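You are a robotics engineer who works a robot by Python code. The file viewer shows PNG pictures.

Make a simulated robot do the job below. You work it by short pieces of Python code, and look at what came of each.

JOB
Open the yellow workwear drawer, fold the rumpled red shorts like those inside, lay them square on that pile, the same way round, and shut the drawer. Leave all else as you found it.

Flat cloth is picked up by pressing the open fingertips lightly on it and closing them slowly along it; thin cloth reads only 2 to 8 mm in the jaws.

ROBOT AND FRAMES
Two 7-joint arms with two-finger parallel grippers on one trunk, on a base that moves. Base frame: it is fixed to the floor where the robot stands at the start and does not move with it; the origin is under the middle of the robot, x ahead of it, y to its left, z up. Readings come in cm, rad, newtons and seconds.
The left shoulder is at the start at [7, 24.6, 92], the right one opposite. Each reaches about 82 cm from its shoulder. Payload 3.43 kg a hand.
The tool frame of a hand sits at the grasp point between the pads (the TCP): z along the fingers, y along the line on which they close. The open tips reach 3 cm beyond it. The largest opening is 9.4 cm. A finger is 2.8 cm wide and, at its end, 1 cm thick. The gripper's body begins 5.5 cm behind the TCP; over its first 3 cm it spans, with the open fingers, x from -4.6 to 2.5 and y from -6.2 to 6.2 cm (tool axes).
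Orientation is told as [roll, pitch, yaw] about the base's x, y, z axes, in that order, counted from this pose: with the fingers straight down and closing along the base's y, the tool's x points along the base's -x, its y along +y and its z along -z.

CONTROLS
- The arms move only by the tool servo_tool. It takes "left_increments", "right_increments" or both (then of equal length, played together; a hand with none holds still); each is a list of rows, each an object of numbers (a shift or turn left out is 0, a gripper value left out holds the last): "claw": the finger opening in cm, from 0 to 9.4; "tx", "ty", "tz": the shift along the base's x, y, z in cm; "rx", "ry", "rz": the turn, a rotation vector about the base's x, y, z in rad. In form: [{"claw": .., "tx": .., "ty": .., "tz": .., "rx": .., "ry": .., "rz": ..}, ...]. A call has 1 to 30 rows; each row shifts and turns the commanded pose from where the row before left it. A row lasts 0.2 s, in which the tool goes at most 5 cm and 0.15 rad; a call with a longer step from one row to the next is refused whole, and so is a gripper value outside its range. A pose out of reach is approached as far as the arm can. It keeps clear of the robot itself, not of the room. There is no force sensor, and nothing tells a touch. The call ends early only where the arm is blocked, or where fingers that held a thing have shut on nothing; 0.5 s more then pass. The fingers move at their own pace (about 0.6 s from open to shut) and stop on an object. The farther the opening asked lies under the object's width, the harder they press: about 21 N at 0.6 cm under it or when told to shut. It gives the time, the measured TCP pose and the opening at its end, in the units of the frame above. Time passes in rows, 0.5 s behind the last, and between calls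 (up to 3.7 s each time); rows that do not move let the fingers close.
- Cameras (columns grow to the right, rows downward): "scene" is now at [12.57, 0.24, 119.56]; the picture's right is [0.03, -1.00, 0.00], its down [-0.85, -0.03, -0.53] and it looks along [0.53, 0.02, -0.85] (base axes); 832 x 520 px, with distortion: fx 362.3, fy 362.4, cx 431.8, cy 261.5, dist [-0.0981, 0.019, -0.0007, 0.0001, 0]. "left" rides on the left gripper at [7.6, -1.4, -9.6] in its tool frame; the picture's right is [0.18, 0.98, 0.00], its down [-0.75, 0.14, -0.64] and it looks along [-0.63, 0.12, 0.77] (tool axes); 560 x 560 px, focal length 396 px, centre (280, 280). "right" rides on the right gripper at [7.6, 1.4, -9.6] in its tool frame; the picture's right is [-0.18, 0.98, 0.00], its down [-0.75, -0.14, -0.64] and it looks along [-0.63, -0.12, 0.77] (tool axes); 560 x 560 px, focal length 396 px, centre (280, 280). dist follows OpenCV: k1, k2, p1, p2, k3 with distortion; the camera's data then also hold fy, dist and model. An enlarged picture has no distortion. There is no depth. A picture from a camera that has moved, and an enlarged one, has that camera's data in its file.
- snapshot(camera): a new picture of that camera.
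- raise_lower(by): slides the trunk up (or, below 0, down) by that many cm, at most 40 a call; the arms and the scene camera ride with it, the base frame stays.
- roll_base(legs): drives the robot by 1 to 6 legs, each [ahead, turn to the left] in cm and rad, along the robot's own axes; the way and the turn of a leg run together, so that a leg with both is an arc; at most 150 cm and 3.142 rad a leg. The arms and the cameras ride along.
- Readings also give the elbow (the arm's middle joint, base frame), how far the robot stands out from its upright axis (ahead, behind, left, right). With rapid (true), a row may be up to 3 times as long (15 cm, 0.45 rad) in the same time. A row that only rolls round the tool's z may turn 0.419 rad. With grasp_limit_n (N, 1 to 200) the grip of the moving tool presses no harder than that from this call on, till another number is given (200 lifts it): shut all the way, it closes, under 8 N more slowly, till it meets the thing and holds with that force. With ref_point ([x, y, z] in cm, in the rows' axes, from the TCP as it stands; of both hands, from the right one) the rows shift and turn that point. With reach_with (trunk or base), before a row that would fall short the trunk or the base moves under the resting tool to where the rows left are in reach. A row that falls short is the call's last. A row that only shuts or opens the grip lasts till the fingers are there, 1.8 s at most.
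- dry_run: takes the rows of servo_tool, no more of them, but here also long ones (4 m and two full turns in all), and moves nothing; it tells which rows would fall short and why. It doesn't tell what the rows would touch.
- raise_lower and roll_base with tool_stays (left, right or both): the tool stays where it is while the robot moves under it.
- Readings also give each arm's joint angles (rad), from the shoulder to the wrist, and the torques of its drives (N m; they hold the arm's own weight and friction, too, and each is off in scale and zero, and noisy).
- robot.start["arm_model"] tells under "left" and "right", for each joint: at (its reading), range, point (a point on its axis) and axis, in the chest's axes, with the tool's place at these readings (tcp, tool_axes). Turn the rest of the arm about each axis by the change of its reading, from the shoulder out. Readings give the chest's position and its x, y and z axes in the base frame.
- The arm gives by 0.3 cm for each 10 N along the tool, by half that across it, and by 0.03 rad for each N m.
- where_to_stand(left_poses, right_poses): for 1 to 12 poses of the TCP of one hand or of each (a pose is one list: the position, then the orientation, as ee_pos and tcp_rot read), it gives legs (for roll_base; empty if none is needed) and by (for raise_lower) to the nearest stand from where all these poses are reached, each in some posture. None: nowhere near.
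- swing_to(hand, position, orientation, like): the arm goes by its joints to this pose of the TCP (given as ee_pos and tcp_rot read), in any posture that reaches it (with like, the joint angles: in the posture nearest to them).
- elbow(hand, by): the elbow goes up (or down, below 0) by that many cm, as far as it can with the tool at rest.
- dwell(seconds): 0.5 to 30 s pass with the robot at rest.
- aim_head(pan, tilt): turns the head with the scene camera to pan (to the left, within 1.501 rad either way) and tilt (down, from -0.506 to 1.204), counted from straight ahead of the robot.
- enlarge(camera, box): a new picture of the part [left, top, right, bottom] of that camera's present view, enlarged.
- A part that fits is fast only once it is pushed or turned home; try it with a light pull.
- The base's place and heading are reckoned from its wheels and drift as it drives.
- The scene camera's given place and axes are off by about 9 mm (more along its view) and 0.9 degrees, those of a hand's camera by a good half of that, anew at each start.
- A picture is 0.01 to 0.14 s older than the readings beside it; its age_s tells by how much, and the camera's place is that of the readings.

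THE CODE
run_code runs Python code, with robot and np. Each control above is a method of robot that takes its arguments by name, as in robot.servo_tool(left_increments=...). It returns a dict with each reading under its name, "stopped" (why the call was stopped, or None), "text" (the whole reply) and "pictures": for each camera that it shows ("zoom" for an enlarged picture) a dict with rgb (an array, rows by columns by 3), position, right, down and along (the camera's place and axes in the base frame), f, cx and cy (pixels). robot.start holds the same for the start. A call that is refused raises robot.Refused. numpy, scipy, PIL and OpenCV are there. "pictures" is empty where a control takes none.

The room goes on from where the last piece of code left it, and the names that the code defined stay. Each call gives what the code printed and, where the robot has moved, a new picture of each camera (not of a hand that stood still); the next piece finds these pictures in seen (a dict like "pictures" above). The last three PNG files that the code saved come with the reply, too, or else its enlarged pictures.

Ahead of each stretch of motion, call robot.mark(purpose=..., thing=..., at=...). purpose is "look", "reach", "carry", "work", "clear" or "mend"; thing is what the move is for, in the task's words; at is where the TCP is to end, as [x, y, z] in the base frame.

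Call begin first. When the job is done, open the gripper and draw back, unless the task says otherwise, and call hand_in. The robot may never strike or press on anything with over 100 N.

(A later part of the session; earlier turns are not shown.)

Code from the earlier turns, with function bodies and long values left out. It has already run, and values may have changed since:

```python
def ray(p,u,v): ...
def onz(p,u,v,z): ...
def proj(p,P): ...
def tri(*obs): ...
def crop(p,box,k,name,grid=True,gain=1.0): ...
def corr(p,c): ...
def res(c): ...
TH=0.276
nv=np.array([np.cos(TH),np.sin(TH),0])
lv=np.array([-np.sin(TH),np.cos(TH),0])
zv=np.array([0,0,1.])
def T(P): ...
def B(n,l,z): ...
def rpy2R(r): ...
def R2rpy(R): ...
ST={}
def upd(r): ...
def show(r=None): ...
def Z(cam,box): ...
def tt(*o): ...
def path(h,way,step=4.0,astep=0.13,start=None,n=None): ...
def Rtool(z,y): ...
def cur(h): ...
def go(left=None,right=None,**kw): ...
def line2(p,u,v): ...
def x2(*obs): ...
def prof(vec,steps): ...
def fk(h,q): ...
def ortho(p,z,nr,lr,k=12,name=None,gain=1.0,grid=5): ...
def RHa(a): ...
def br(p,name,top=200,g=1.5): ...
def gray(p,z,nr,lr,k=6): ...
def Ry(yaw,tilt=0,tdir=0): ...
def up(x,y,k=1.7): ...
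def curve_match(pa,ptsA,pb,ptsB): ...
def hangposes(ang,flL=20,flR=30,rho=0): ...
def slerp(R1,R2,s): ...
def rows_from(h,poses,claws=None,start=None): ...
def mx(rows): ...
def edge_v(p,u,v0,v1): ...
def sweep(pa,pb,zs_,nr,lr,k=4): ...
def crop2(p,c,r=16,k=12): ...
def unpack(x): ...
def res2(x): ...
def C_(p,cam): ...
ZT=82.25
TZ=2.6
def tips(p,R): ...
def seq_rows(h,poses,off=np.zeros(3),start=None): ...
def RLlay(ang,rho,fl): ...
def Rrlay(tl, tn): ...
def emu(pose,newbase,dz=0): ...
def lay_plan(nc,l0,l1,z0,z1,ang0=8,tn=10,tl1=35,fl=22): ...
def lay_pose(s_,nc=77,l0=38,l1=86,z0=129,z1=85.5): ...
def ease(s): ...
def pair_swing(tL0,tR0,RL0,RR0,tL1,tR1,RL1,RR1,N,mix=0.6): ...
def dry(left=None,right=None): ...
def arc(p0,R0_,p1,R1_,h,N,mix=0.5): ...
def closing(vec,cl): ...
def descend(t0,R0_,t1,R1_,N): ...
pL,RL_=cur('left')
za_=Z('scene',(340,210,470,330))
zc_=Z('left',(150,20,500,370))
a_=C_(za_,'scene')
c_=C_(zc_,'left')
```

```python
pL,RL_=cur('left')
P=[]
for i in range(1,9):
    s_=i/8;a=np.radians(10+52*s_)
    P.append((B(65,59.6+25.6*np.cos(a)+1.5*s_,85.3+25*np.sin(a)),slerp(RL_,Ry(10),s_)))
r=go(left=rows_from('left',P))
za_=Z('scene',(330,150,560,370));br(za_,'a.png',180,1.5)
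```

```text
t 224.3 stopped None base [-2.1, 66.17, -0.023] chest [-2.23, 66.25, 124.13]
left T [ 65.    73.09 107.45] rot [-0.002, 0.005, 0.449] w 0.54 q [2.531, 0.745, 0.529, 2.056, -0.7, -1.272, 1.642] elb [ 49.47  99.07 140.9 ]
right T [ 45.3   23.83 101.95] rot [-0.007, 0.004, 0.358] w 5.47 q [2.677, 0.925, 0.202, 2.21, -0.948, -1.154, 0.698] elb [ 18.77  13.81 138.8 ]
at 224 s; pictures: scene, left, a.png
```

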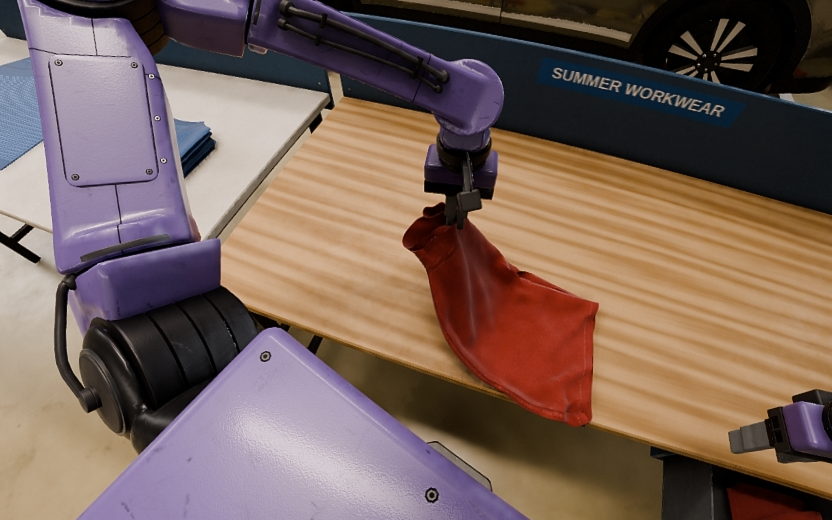

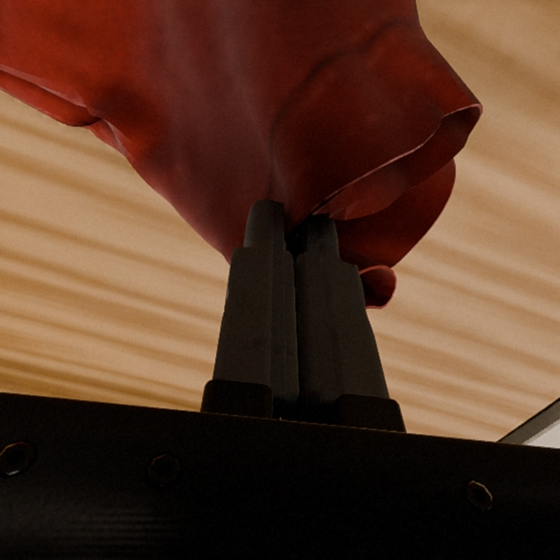

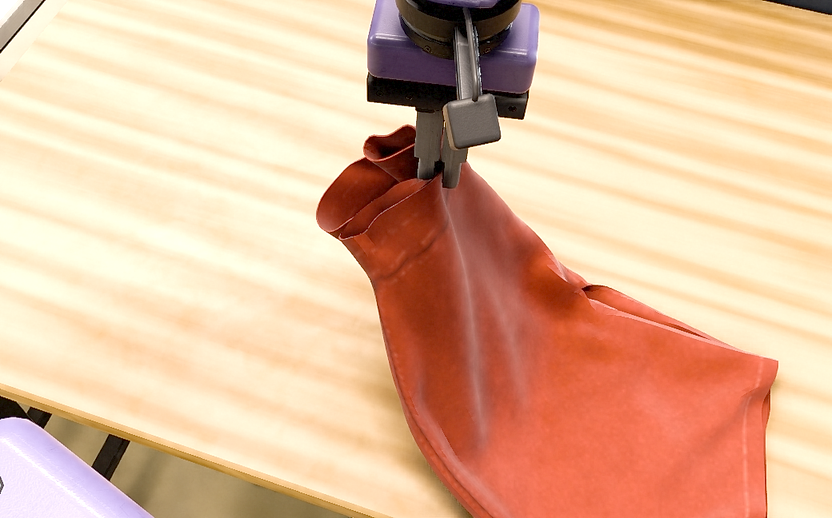

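```python
r=robot.roll_base(legs=[[0,-0.42]]);show(r);print(r['text'][-300:])
print(T([*ST['robot x, y, heading'][:2],0]),np.degrees(ST['robot x, y, heading'][2]-TH))
za_=Z('scene',(270,130,530,350));br(za_,'a.png',180,1.5)
```

```text
t 226.9 stopped None base [-2.41, 66.1, -0.45] chest [-2.25, 66.12, 124.13]
left T [ 64.15  51.9  107.39] rot [0.002, 0.003, 0.023] w 0.54 q [2.531, 0.744, 0.525, 2.058, -0.702, -1.269, 1.642] elb [ 60.85  82.02 141.  ]
right T [ 25.83  15.2  101.89] rot [-0.005, 0.002, -0.07] w 5.47 q [2.677, 0.925, 0.201, 2.21, -0.949, -1.152, 0.698] elb [ -2.4   17.21 138.9 ]
 [-7.0, 15.9, 138.9]
trunk travel left (down, up): [-82.1, 1.9]
robot x, y, heading: [-2.41, 66.1, -0.45]
stands out: [50.0, 27.0, 51.0, 56.0]
chest position: [-2.25, 66.12, 124.13]
chest axes: [[0.9005, -0.4349, -0.0002], [0.4349, 0.9005, 0.0006], [-0.0001, -0.0007, 1.0]]
head pan, tilt: [0.6, 1.0]
[15.69 64.26  0.  ] -41.596735926497765
at 227 s; pictures: scene, right, left, a.png
```

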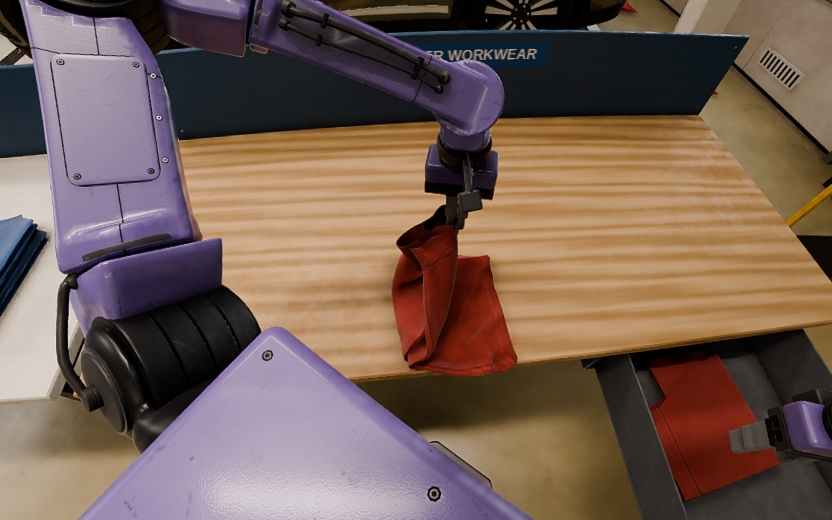

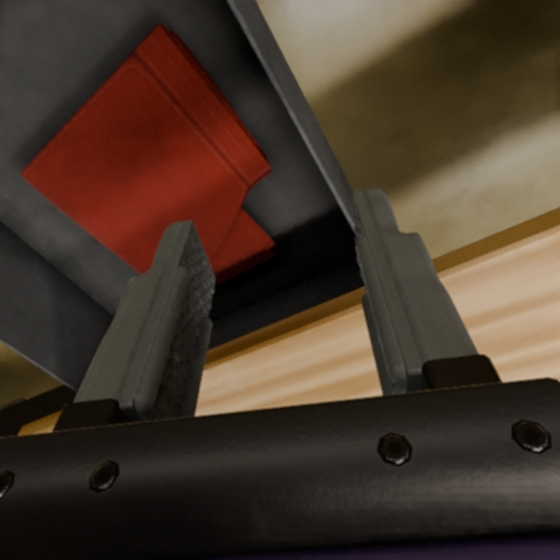

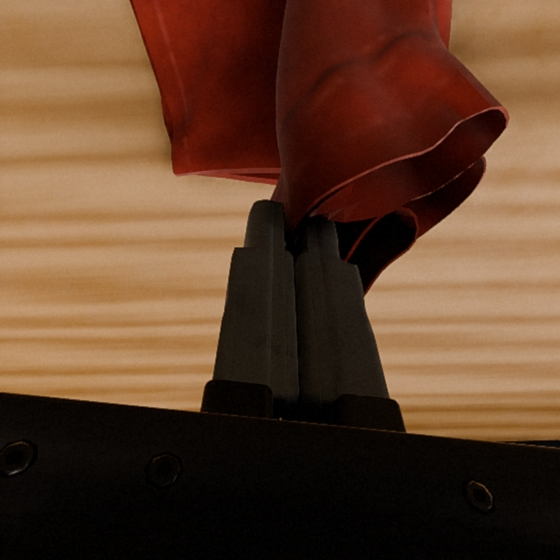

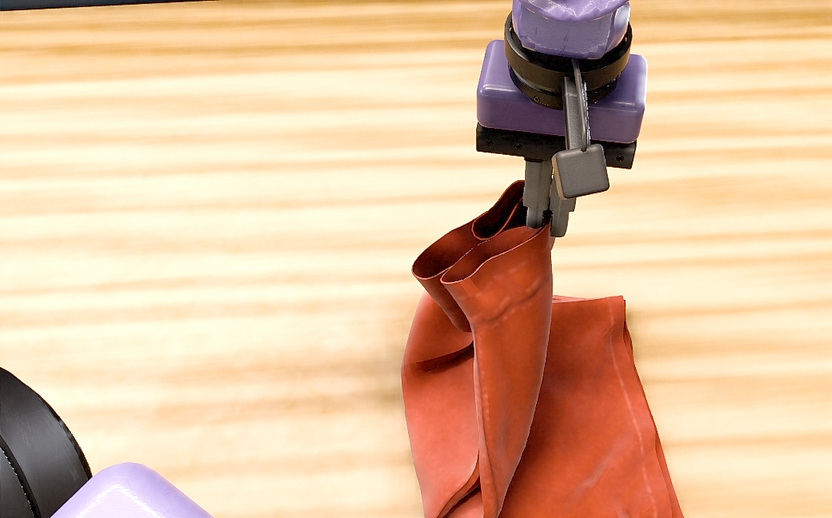

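```python
pL,RL_=cur('left');t0=tips(pL,RL_)
P=descend(t0,RL_,B(63.8,36.6,85.2),Ry(-1,20,90),12)
print([T(tips(*p)) for p in P][::3])
if dry(rows_from('left',P)):
    r=go(left=rows_from('left',P))
    za_=Z('scene',(370,220,600,400));br(za_,'a.png',180,1.5)
```

```text
[array([ 64.12,  50.86, 104.41]), array([ 64.01,  45.95, 101.48]), array([63.89, 40.55, 95.28]), array([63.82, 37.39, 88.32])]
[(np.float64(0.045), np.float64(2.94))] every row is in reach
t 232.1 stopped None base [-2.41, 66.1, -0.45] chest [-2.23, 66.15, 124.16]
left T [63.87 35.89 87.65] rot [0.349, 0.009, 0.258] w 0.48 q [1.667, -0.066, 0.583, 0.935, -0.393, -1.485, 1.826] elb [ 56.78  56.26 124.4 ]
right T [ 25.85  15.22 101.89] rot [-0.005, 0.004, -0.07] w 5.47 q [2.676, 0.925, 0.201, 2.21, -0.949, -1.152, 0.698] elb [ -2.43  17.11 138.9 ]
at 232 s; pictures: scene, left, a.png
```

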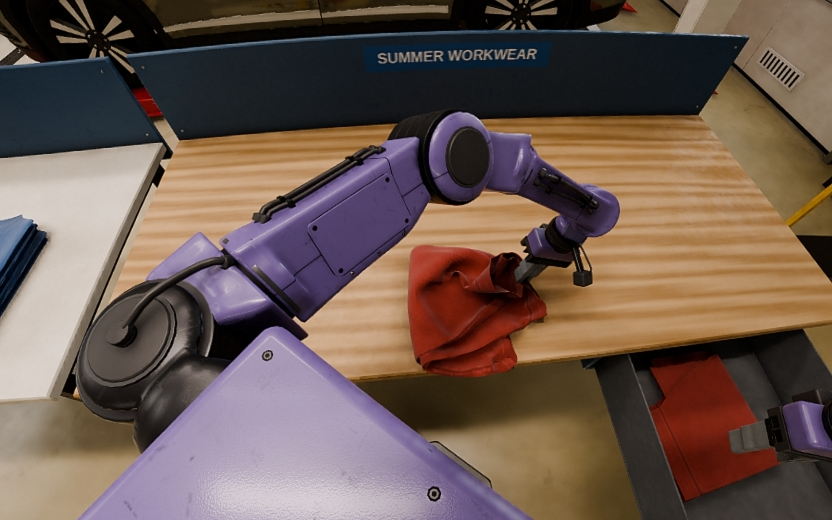

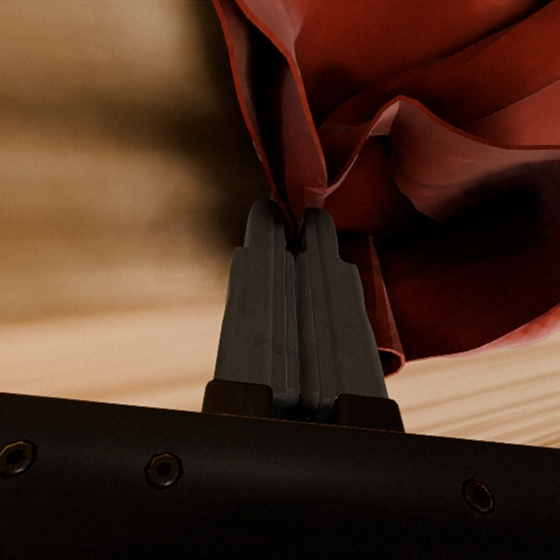

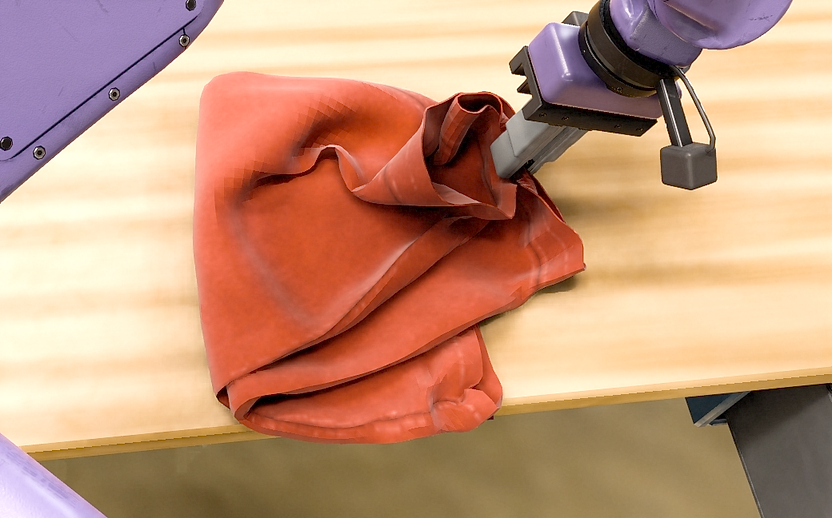

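```python
S28=dict(seen)
za_=Z('scene',(440,235,560,330));br(za_,'a.png',160,1.6)
zc_=Z('left',(200,0,560,360));br(zc_,'c.png',130,1.8)
zw_=Z('scene',(370,220,600,400));ortho(C_(zw_,'scene'),ZT+2,(42,84),(24,72),k=17,name='b.png',gain=1.3);
```

```text
at 232 s; pictures: a.png, c.png, b.png
```

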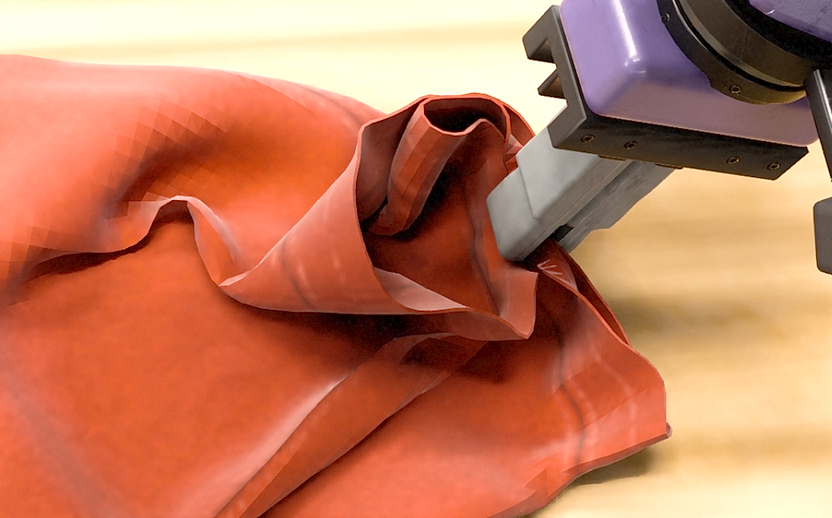

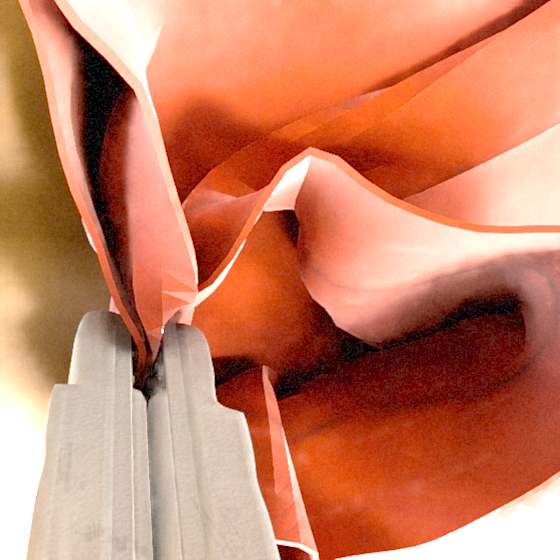

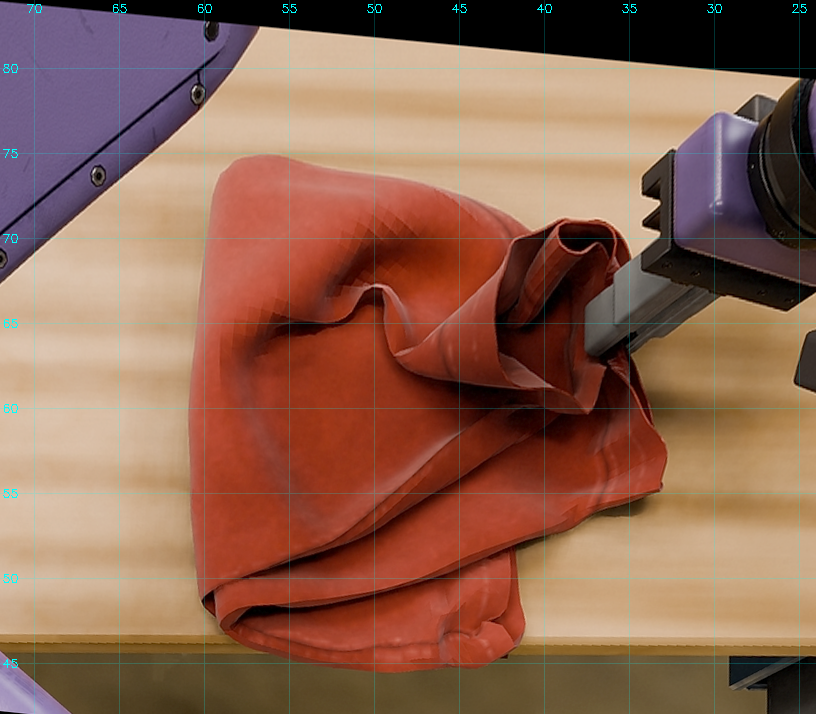

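```python
pL,RL_=cur('left')
a1=pL-zv*1.2
ll_=path('left',[(a1,None,None),(a1,None,2.6),(a1-lv*3+zv*0.2,None,None),(a1-lv*2.5+zv*6,Ry(-1,10,90),None),(B(74,42,101),Ry(-45),5)],n=[1,2,2,2,6])
if dry(ll_):
    robot.mark(purpose='mend',thing='rumpled outer layer of the red shorts',at=list(B(74,42,101)))
    r=go(left=ll_)
    S29=dict(seen)
    za_=Z('scene',(390,230,590,390));br(za_,'a.png',170,1.5);ortho(C_(za_,'scene'),ZT+2,(42,84),(24,72),k=17,name='b.png',gain=1.3)
```

```text
[(np.float64(0.131), np.float64(2.91))] every row is in reach
t 235.5 stopped None base [-2.41, 66.1, -0.45] chest [-2.22, 66.11, 124.13]
left T [ 73.98  41.95 101.  ] rot [-0.004, -0.002, -0.511] w 5.0 q [2.016, 0.522, 0.759, 1.41, -0.677, -1.311, 0.908] elb [ 64.26  71.29 133.4 ]
right T [ 25.84  15.19 101.87] rot [-0.005, 0.004, -0.07] w 5.47 q [2.677, 0.923, 0.201, 2.21, -0.948, -1.152, 0.698] elb [ -2.4   17.21 138.9 ]
at 236 s; pictures: scene, left, a.png, b.png
```

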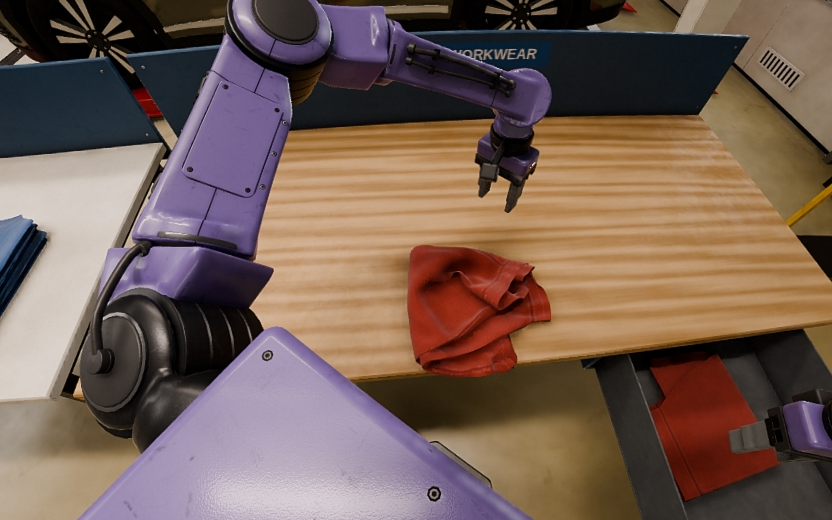

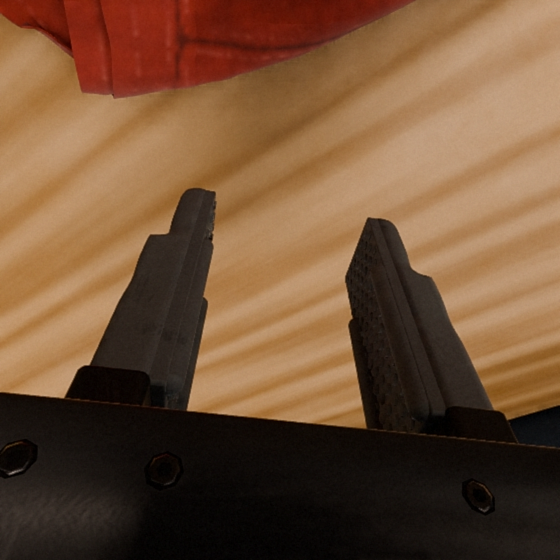

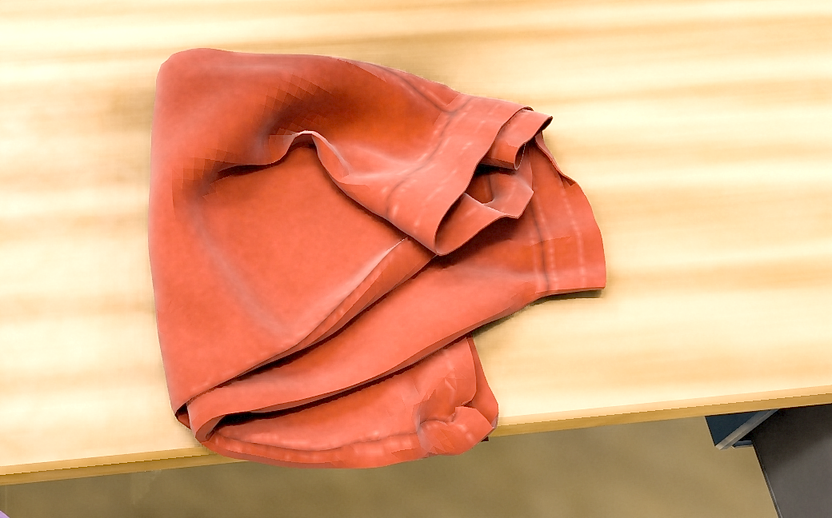

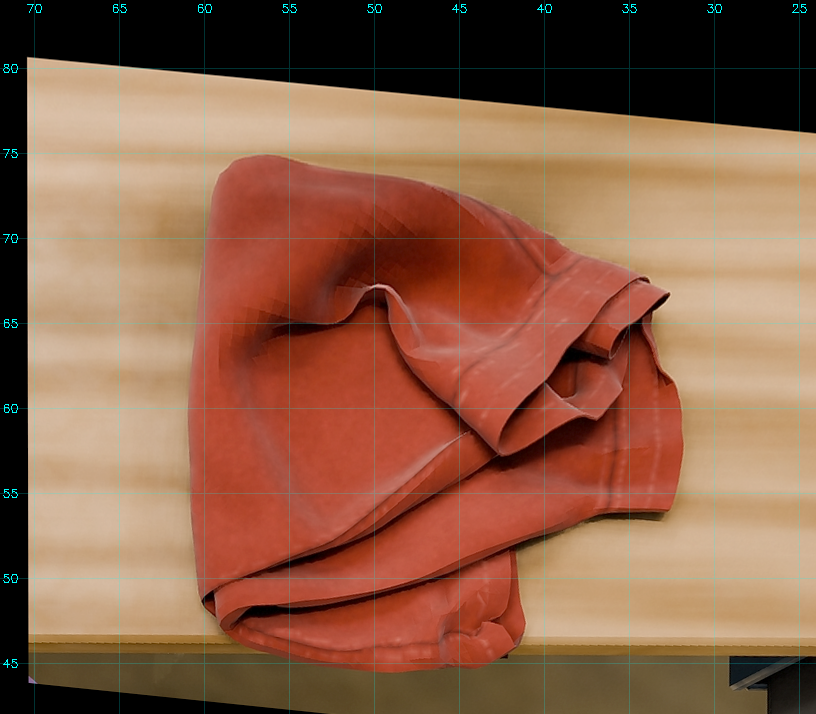

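```python
ll_=path('left',[(B(65.5,37,96),Ry(-105),3.5)],n=[10])
rr_=path('right',[(B(48,25,96),Ry(75,15,0),4.5)],n=[13])
robot.mark(purpose='mend',thing='pleated waistband of the red shorts',at=list(B(64,35.5,87)))
if dry(ll_,rr_):
    r=go(left=ll_,right=rr_)
    S30=dict(seen)
```

```text
[(np.float64(0.105), np.float64(1.1)), (np.float64(0.129), np.float64(1.92))] every row is in reach
t 238.7 stopped None base [-2.41, 66.1, -0.45] chest [-2.23, 66.17, 124.13]
left T [65.53 37.   95.99] rot [0.0, 0.004, -1.553] w 3.5 q [1.812, 0.426, 0.965, 1.457, -0.897, -1.314, 0.155] elb [ 64.09  67.39 129.  ]
right T [47.97 25.07 96.02] rot [-0.257, -0.072, 1.595] w 4.45 q [1.941, 0.494, 0.866, 1.841, -1.279, -0.888, -0.536] elb [ 15.94  15.54 132.  ]
at 239 s; pictures: scene, right, left
```

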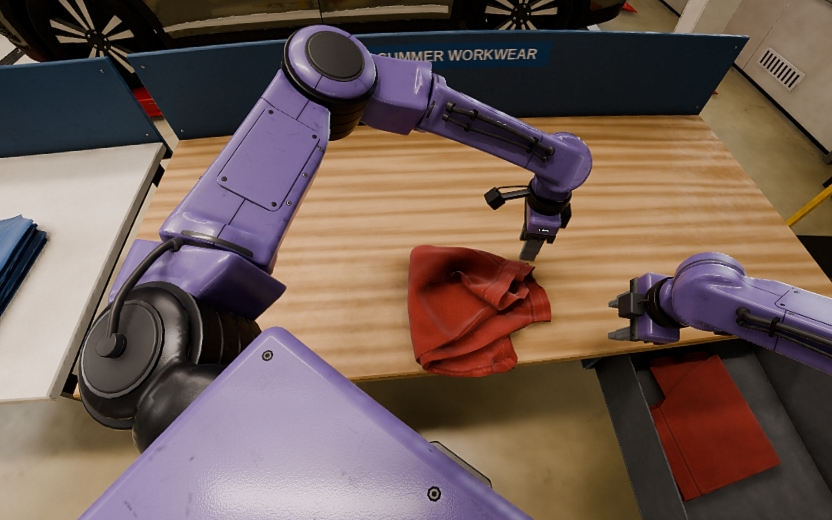

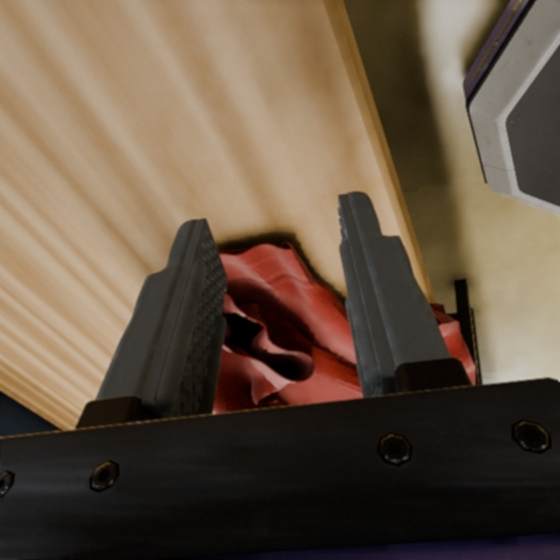

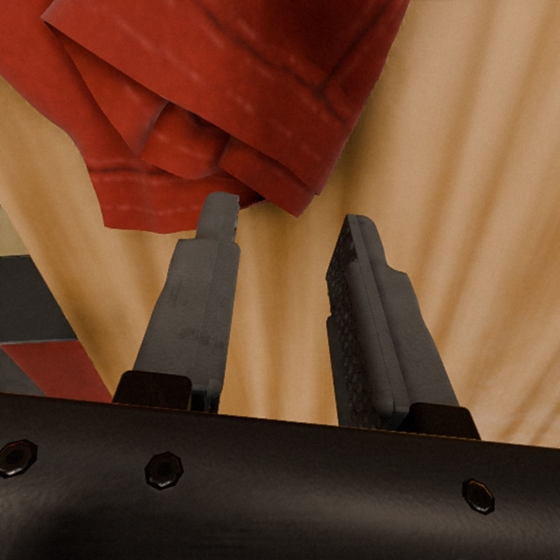

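```python
za_=Z('scene',(470,245,570,330));br(za_,'a.png',160,1.6)
zc_=Z('left',(30,0,350,320));br(zc_,'b.png',160,1.6)
zr_=Z('right',(195,230,375,410));br(zr_,'c.png',160,1.7)
```

```text
at 239 s; pictures: a.png, b.png, c.png
```

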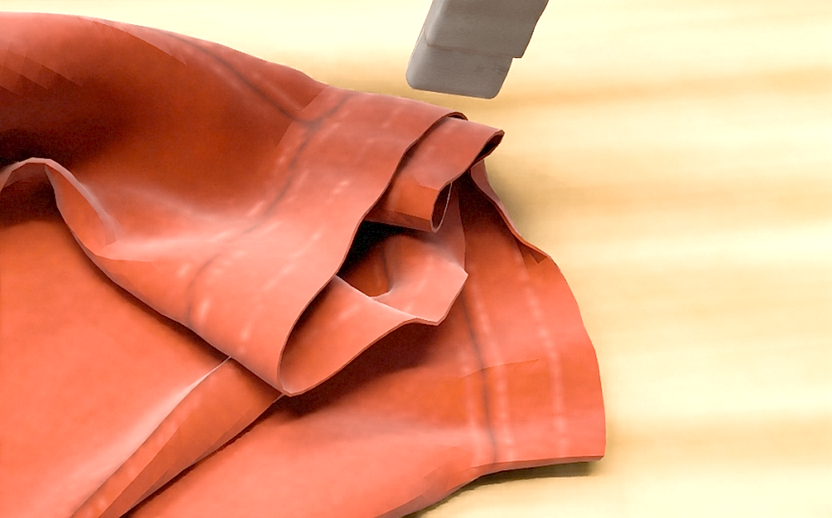

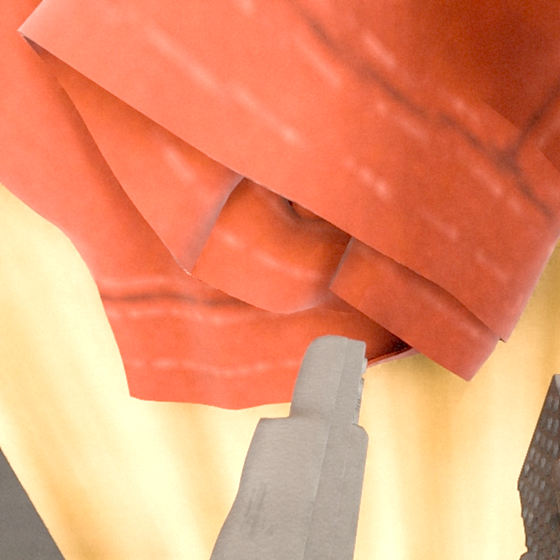

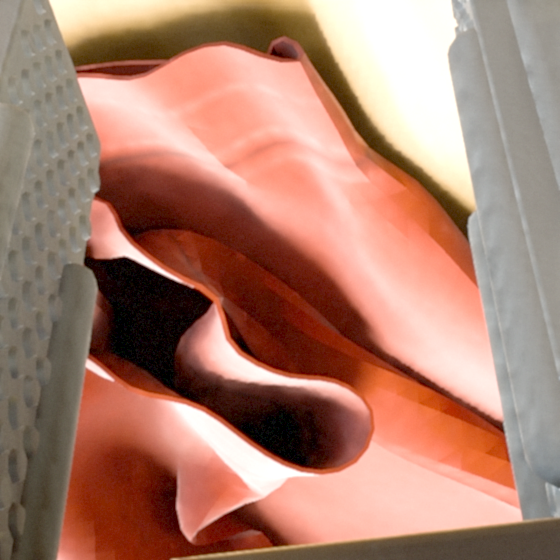

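```python
a_=C_(za_,'scene');c_=C_(zc_,'left');r_=C_(zr_,'right')
print('inner loop',tt((a_,433,228),(c_,331,288)),' its base',tt((a_,367,220),(c_,351,238)))
print('tip inner',tt((a_,502,131),(c_,470,379)),'tip outer',tt((a_,464,115),(c_,504,341)))
print('T',tt((a_,315,122),(c_,510,160)))
print('corner B',tt((a_,436,323),(c_,190,273),(r_,217,303)))
print('old grip',tt((a_,466,276),(c_,285,313)))
print('L1 loop',tt((a_,288,394),(c_,20,32)))
print('corner A',tt((a_,604,458),(c_,131,397),(r_,300,50)))
```

```text
inner loop (array([62.24, 36.68, 85.67]), [0.02, 0.02])  its base (array([63.02, 38.38, 85.37]), [0.35, 0.35])
tip inner (array([66.2 , 33.02, 85.14]), [0.01, 0.01]) tip outer (array([67.39, 33.96, 84.48]), [0.01, 0.01])
T (array([67.61, 39.47, 84.5 ]), [0.06, 0.06])
corner B (array([58.44, 37.68, 86.28]), [0.07, 0.05, 0.05])
old grip (array([60.58, 35.78, 85.13]), [0.0, 0.0])
L1 loop (array([56.3 , 43.33, 86.37]), [0.22, 0.22])
corner A (array([54.09, 32.41, 83.84]), [0.05, 0.05, 0.07])
at 239 s; pictures: none, as the robot has not moved
```

```python
G=B(64.4,37.6,84.35+TZ);Rg=Ry(-130)
r=go(left=path('left',[(G+zv*3,Rg,5),(G,None,None)],n=[4,2]))
za_=Z('scene',(470,245,570,330));br(za_,'a.png',160,1.6)
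```

```text
t 240.3 stopped None base [-2.41, 66.1, -0.45] chest [-2.21, 66.16, 124.05]
left T [64.42 37.57 86.91] rot [-0.003, -0.002, -1.99] w 5.0 q [1.607, 0.393, 0.972, 1.384, -1.082, -1.182, -0.284] elb [ 64.08  66.25 123.4 ]
right T [47.95 25.03 96.03] rot [-0.258, -0.072, 1.593] w 4.45 q [1.944, 0.497, 0.866, 1.845, -1.281, -0.887, -0.532] elb [ 15.91  15.45 131.9 ]
at 240 s; pictures: scene, left, a.png
```

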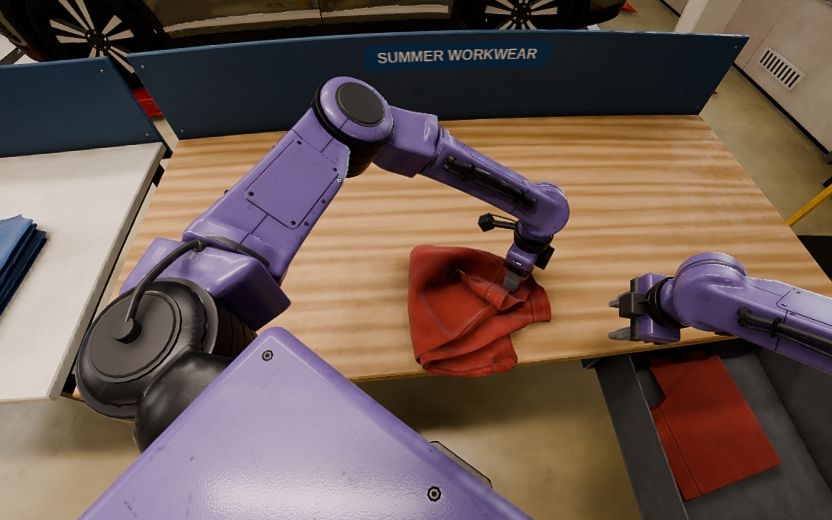

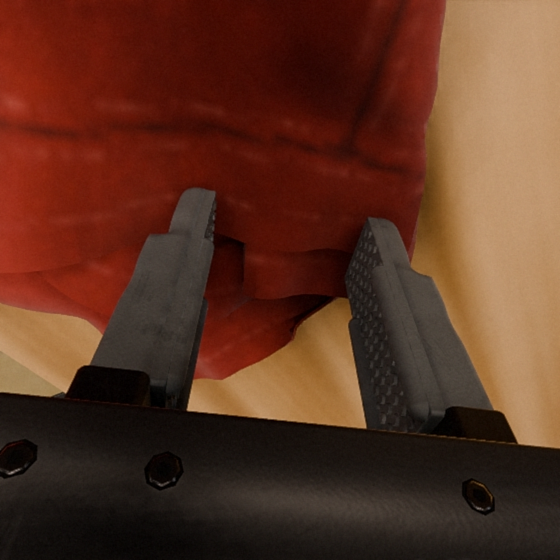

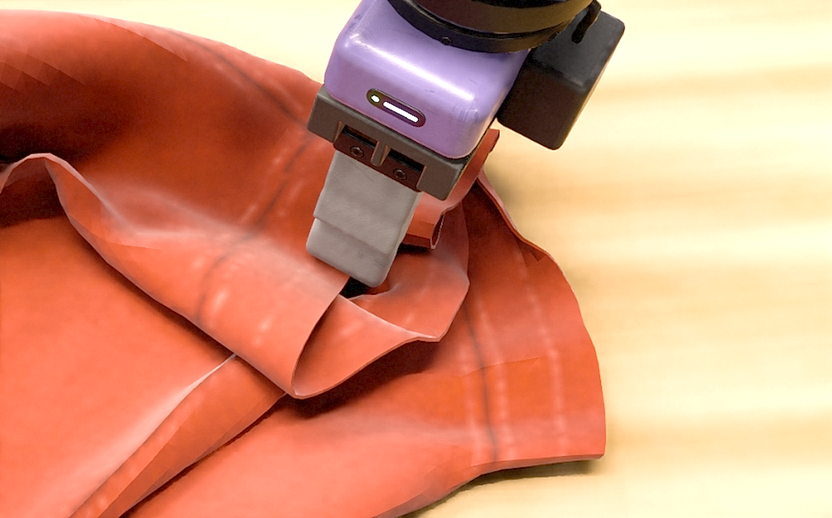

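```python
r=go(left=[{'tz':-0.7}]+[{'claw':c} for c in(4.3,3.6,2.9,2.2,1.5,0)])
za_=Z('scene',(470,245,570,330));br(za_,'a.png',160,1.6)
zc_=Z('left',(130,60,450,380));br(zc_,'b.png',160,1.6)
```

```text
t 247.9 stopped None base [-2.41, 66.1, -0.45] chest [-2.25, 66.17, 124.05]
left T [64.4  37.62 86.29] rot [0.0, -0.002, -1.99] w 0.68 q [1.599, 0.387, 0.965, 1.374, -1.089, -1.166, -0.291] elb [ 64.02  66.05 123.1 ]
right T [47.92 25.05 96.04] rot [-0.258, -0.072, 1.593] w 4.45 q [1.944, 0.497, 0.866, 1.845, -1.281, -0.887, -0.532] elb [ 15.91  15.45 131.9 ]
at 248 s; pictures: scene, left, a.png, b.png
```

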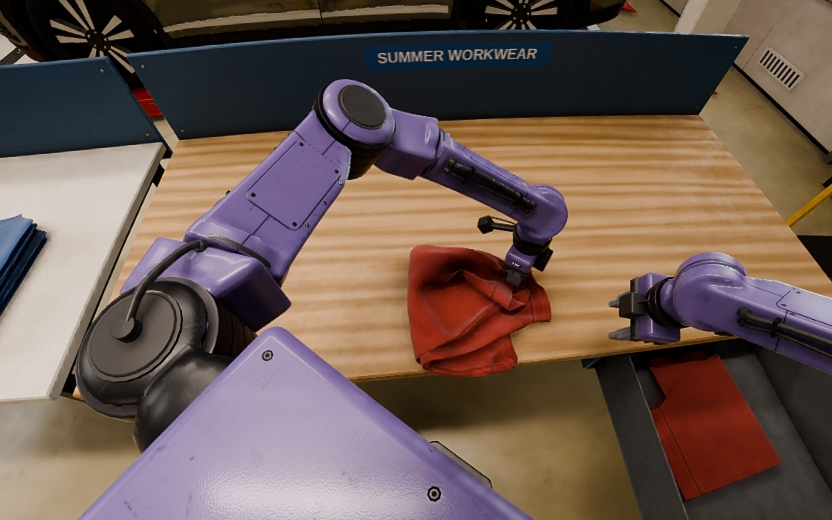

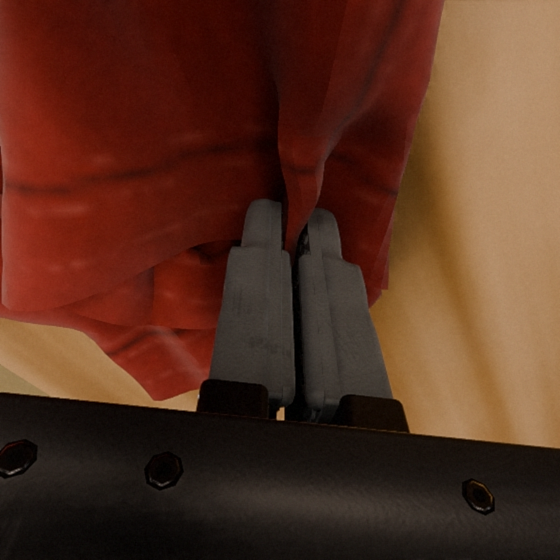

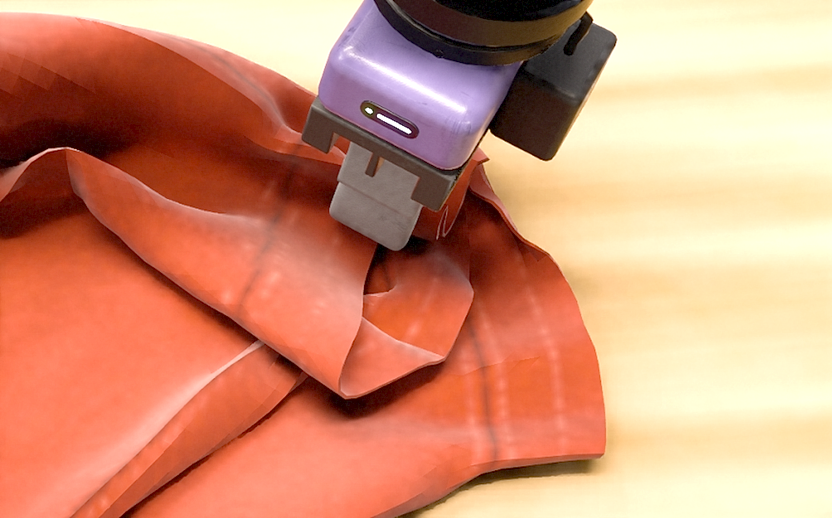

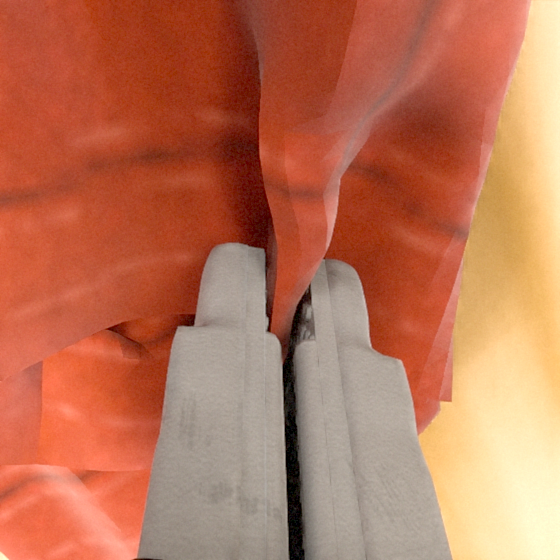

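```python
pL,RL_=cur('left');R1=Ry(-92,10,0)
P=arc(pL,RL_,B(71.6,36.2,85.0)-R1[:,2]*TZ,R1,5,10)
ll_=rows_from('left',P)
robot.mark(purpose='mend',thing='pleated waistband of the red shorts',at=list(P[-1][0]))
if dry(ll_):
    r=go(left=ll_)
    za_=Z('scene',(390,230,590,390));br(za_,'a.png',170,1.5);ortho(C_(za_,'scene'),ZT+2,(42,84),(24,72),k=17,name='b.png',gain=1.3)
    zr_=Z('right',(175,200,395,420));br(zr_,'c.png',160,1.7)
```

```text
[(np.float64(0.087), np.float64(1.64))] every row is in reach
t 250.5 stopped None base [-2.41, 66.1, -0.45] chest [-2.24, 66.17, 124.13]
left T [71.12 36.22 87.55] rot [0.178, 0.005, -1.33] w 0.65 q [1.651, 0.304, 0.857, 1.218, -1.121, -1.126, 0.323] elb [ 62.94  64.07 124.5 ]
right T [47.93 25.05 96.04] rot [-0.258, -0.072, 1.593] w 4.45 q [1.943, 0.497, 0.864, 1.845, -1.283, -0.885, -0.532] elb [ 15.94  15.54 132.  ]
at 250 s; pictures: scene, left, a.png, b.png, c.png
```

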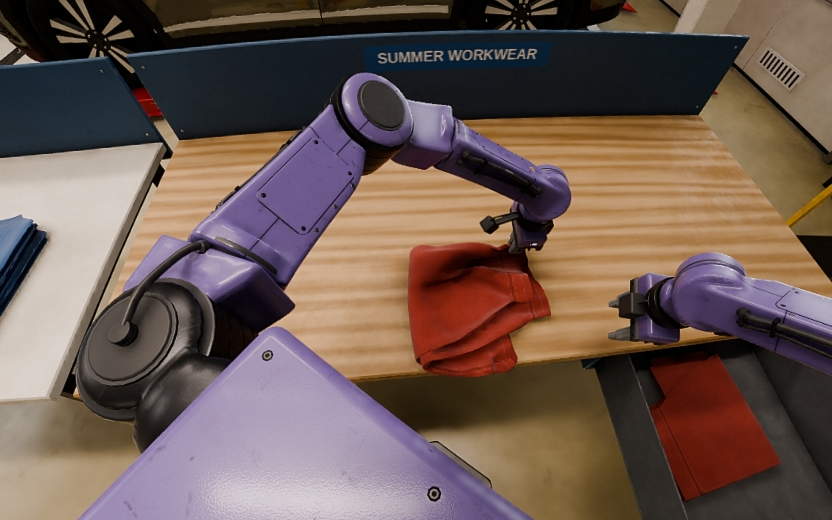

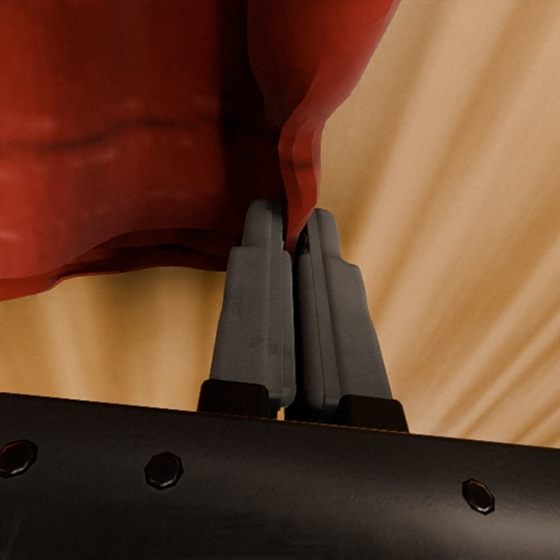

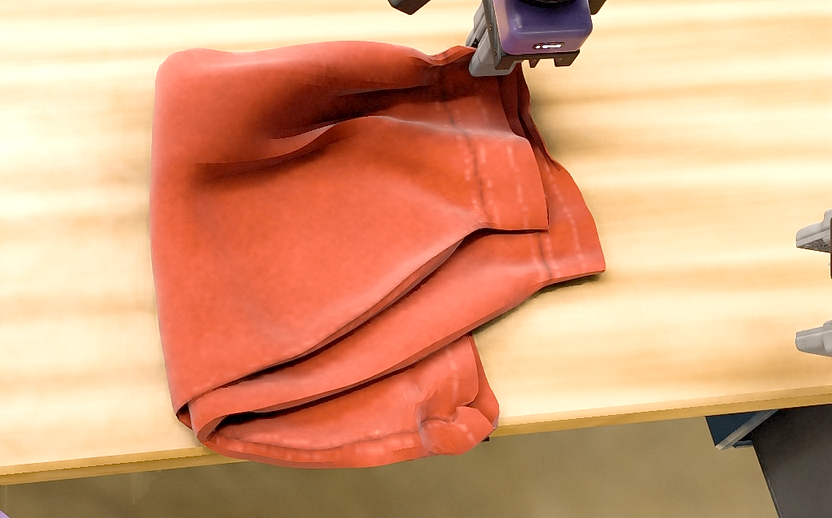

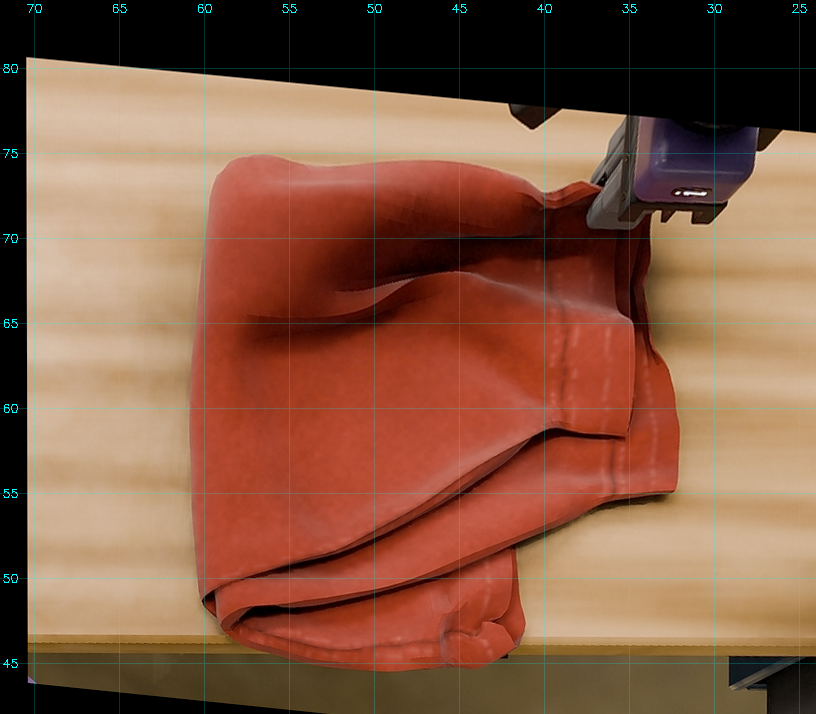

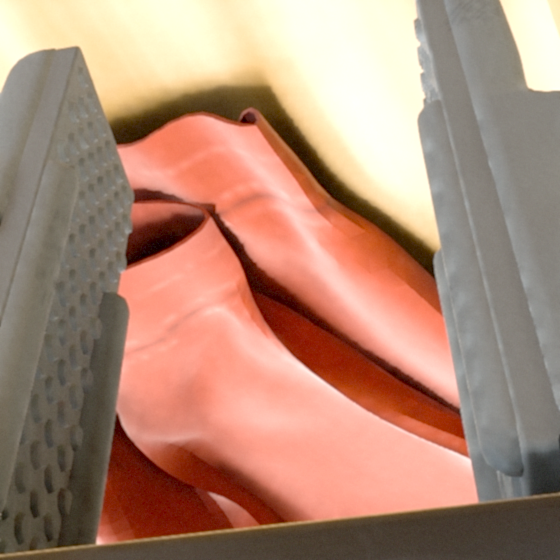

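```python
a_=C_(za_,'scene');r_=C_(zr_,'right')
print('B',tt((a_,548,229),(r_,210,207)),'end',tt((a_,478,228),(r_,250,290)),'A',tt((a_,605,270),(r_,256,115)),'A end',tt((a_,548,283),(r_,325,200)))
```

```text
B (array([58.52, 35.02, 83.82]), [0.02, 0.02]) end (array([59.37, 39.39, 83.37]), [0.08, 0.08]) A (array([55.37, 32.09, 83.71]), [0.01, 0.01]) A end (array([54.96, 35.87, 83.46]), [0.0, 0.0])
at 250 s; pictures: none, as the robot has not moved
```

```python
Rg=Ry(95,3,0);G=B(60.2,37.3,83.2)-Rg[:,2]*TZ
rr_=path('right',[(G+zv*5,Rg,4.4),(G+zv*1.2,None,None),(G,None,None)],n=[6,2,1])
robot.mark(purpose='mend',thing='top waist corner of the red shorts',at=list(G))
if dry(None,rr_): r=go(right=rr_)
```

```text
[(np.float64(0.068), np.float64(3.0))] right hand would fall short: row 9 (row 9: the arm would meet the other arm; short by 1.2 cm and 0.0 rad; another posture of the arm reaches the last pose; with reach_with the robot looks for a place from which the rows are in reach)
at 250 s; pictures: scene
```

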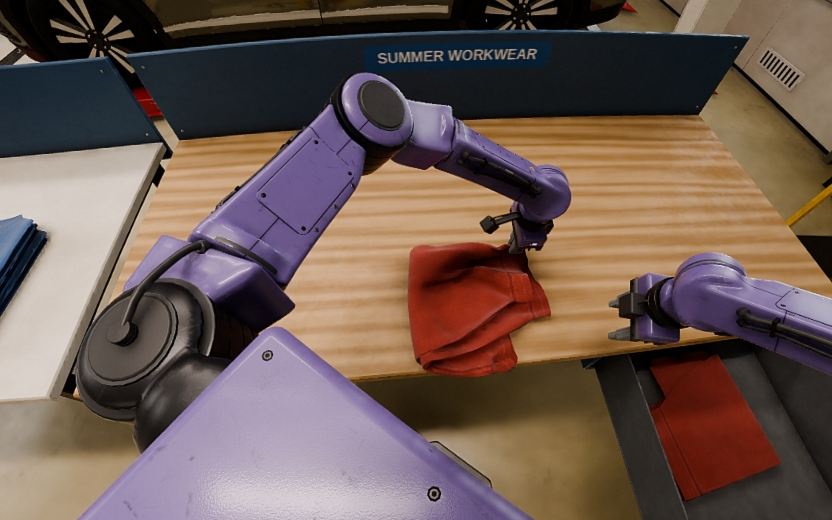

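```python
pL,RL_=cur('left')
a1=pL-zv*0.9+nv*0.3
ll_=path('left',[(a1,Ry(-92,3,0),None),(a1,None,2.6),(a1+nv*3+zv*0.1,Ry(-92,4,180),None),(a1+nv*3+zv*6,None,None),(B(76,62,100),Ry(-140),6)],n=[1,2,3,2,8])
rr_=[{}]*8+path('right',[(G+zv*5,Rg,4.4),(G+zv*1.2,None,None),(G,None,None)],n=[6,2,1])
if dry(ll_,rr_):
    r=go(left=ll_,right=rr_)
```

```text
[(np.float64(0.126), np.float64(3.36)), (np.float64(0.068), np.float64(3.0))] every row is in reach
t 255.6 stopped None base [-2.41, 66.1, -0.45] chest [-2.2, 66.19, 124.13]
left T [76.   61.92 99.91] rot [-0.005, 0.0, -2.166] w 5.95 q [1.965, 1.302, 0.979, 1.862, -1.052, -1.606, -0.714] elb [ 63.03  91.9  126.5 ]
right T [60.12 37.33 85.85] rot [-0.045, 0.007, 1.937] w 4.18 q [1.497, -0.19, 0.988, 0.981, -0.99, -1.197, -0.927] elb [ 30.79  28.7  120.4 ]
at 256 s; pictures: scene, right, left
```

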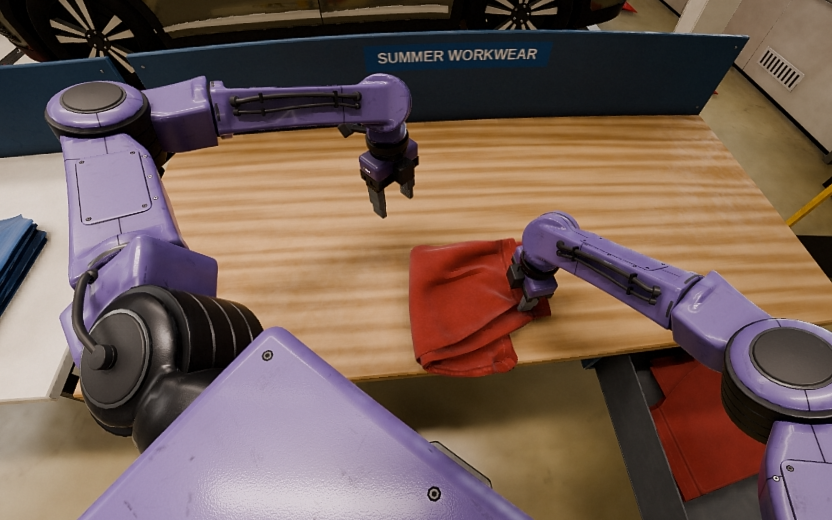

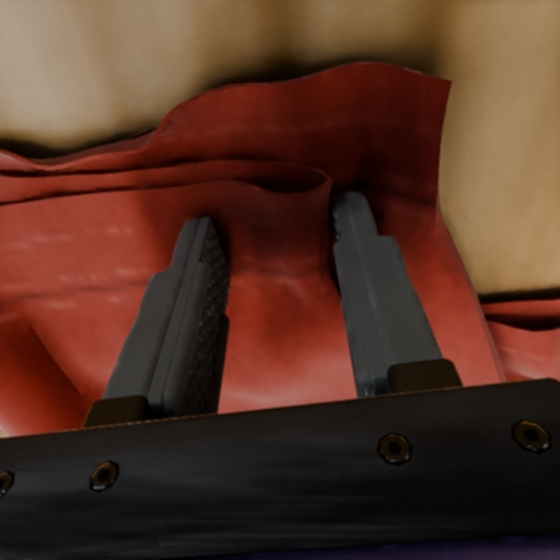

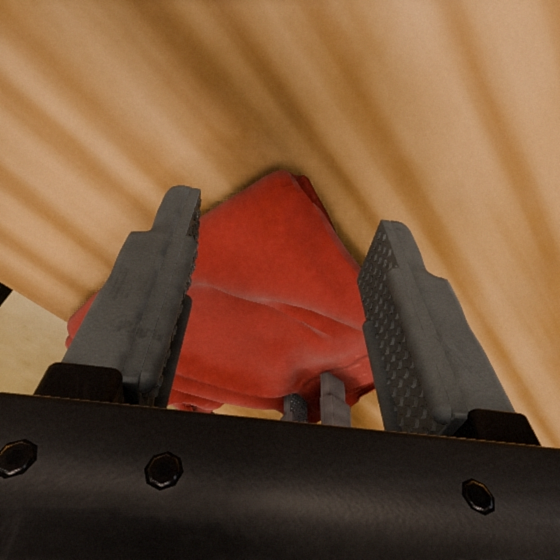

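```python
r=go(right=closing(-nv*1.5,(3.5,2.8,2.1,1.4))+[{'claw':0}])
if 0.2<ST['right_grip_width']<0.6:
    pR,RR_=cur('right');R1=Ry(95,18,0)
    P=arc(pR,RR_,B(57.2,36.0,84.2)-R1[:,2]*TZ,R1,1.5,6)
    r=go(right=rows_from('right',P))
za_=Z('scene',(390,220,590,390));br(za_,'a.png',170,1.5)
```

```text
t 257.7 stopped None base [-2.41, 66.1, -0.45] chest [-2.25, 66.23, 124.13]
left T [75.98 61.96 99.93] rot [-0.003, 0.0, -2.166] w 5.95 q [1.965, 1.302, 0.979, 1.862, -1.052, -1.604, -0.714] elb [ 63.03  91.9  126.5 ]
right T [58.6  37.39 85.91] rot [-0.052, 0.009, 1.937] w 0.37 q [1.539, -0.143, 0.965, 1.1, -1.018, -1.148, -0.88] elb [ 30.21  27.4  121.5 ]
t 259.4 stopped None base [-2.41, 66.1, -0.45] chest [-2.21, 66.21, 124.2]
left T [75.94 61.88 99.97] rot [-0.005, 0.0, -2.166] w 5.95 q [1.965, 1.302, 0.977, 1.864, -1.052, -1.604, -0.712] elb [ 63.    91.81 126.5 ]
right T [56.45 35.97 86.6 ] rot [-0.307, 0.024, 1.932] w 0.34 q [1.674, 0.028, 0.867, 1.482, -1.454, -0.761, -0.637] elb [ 27.41  23.   125.3 ]
at 259 s; pictures: scene, right, a.png
```

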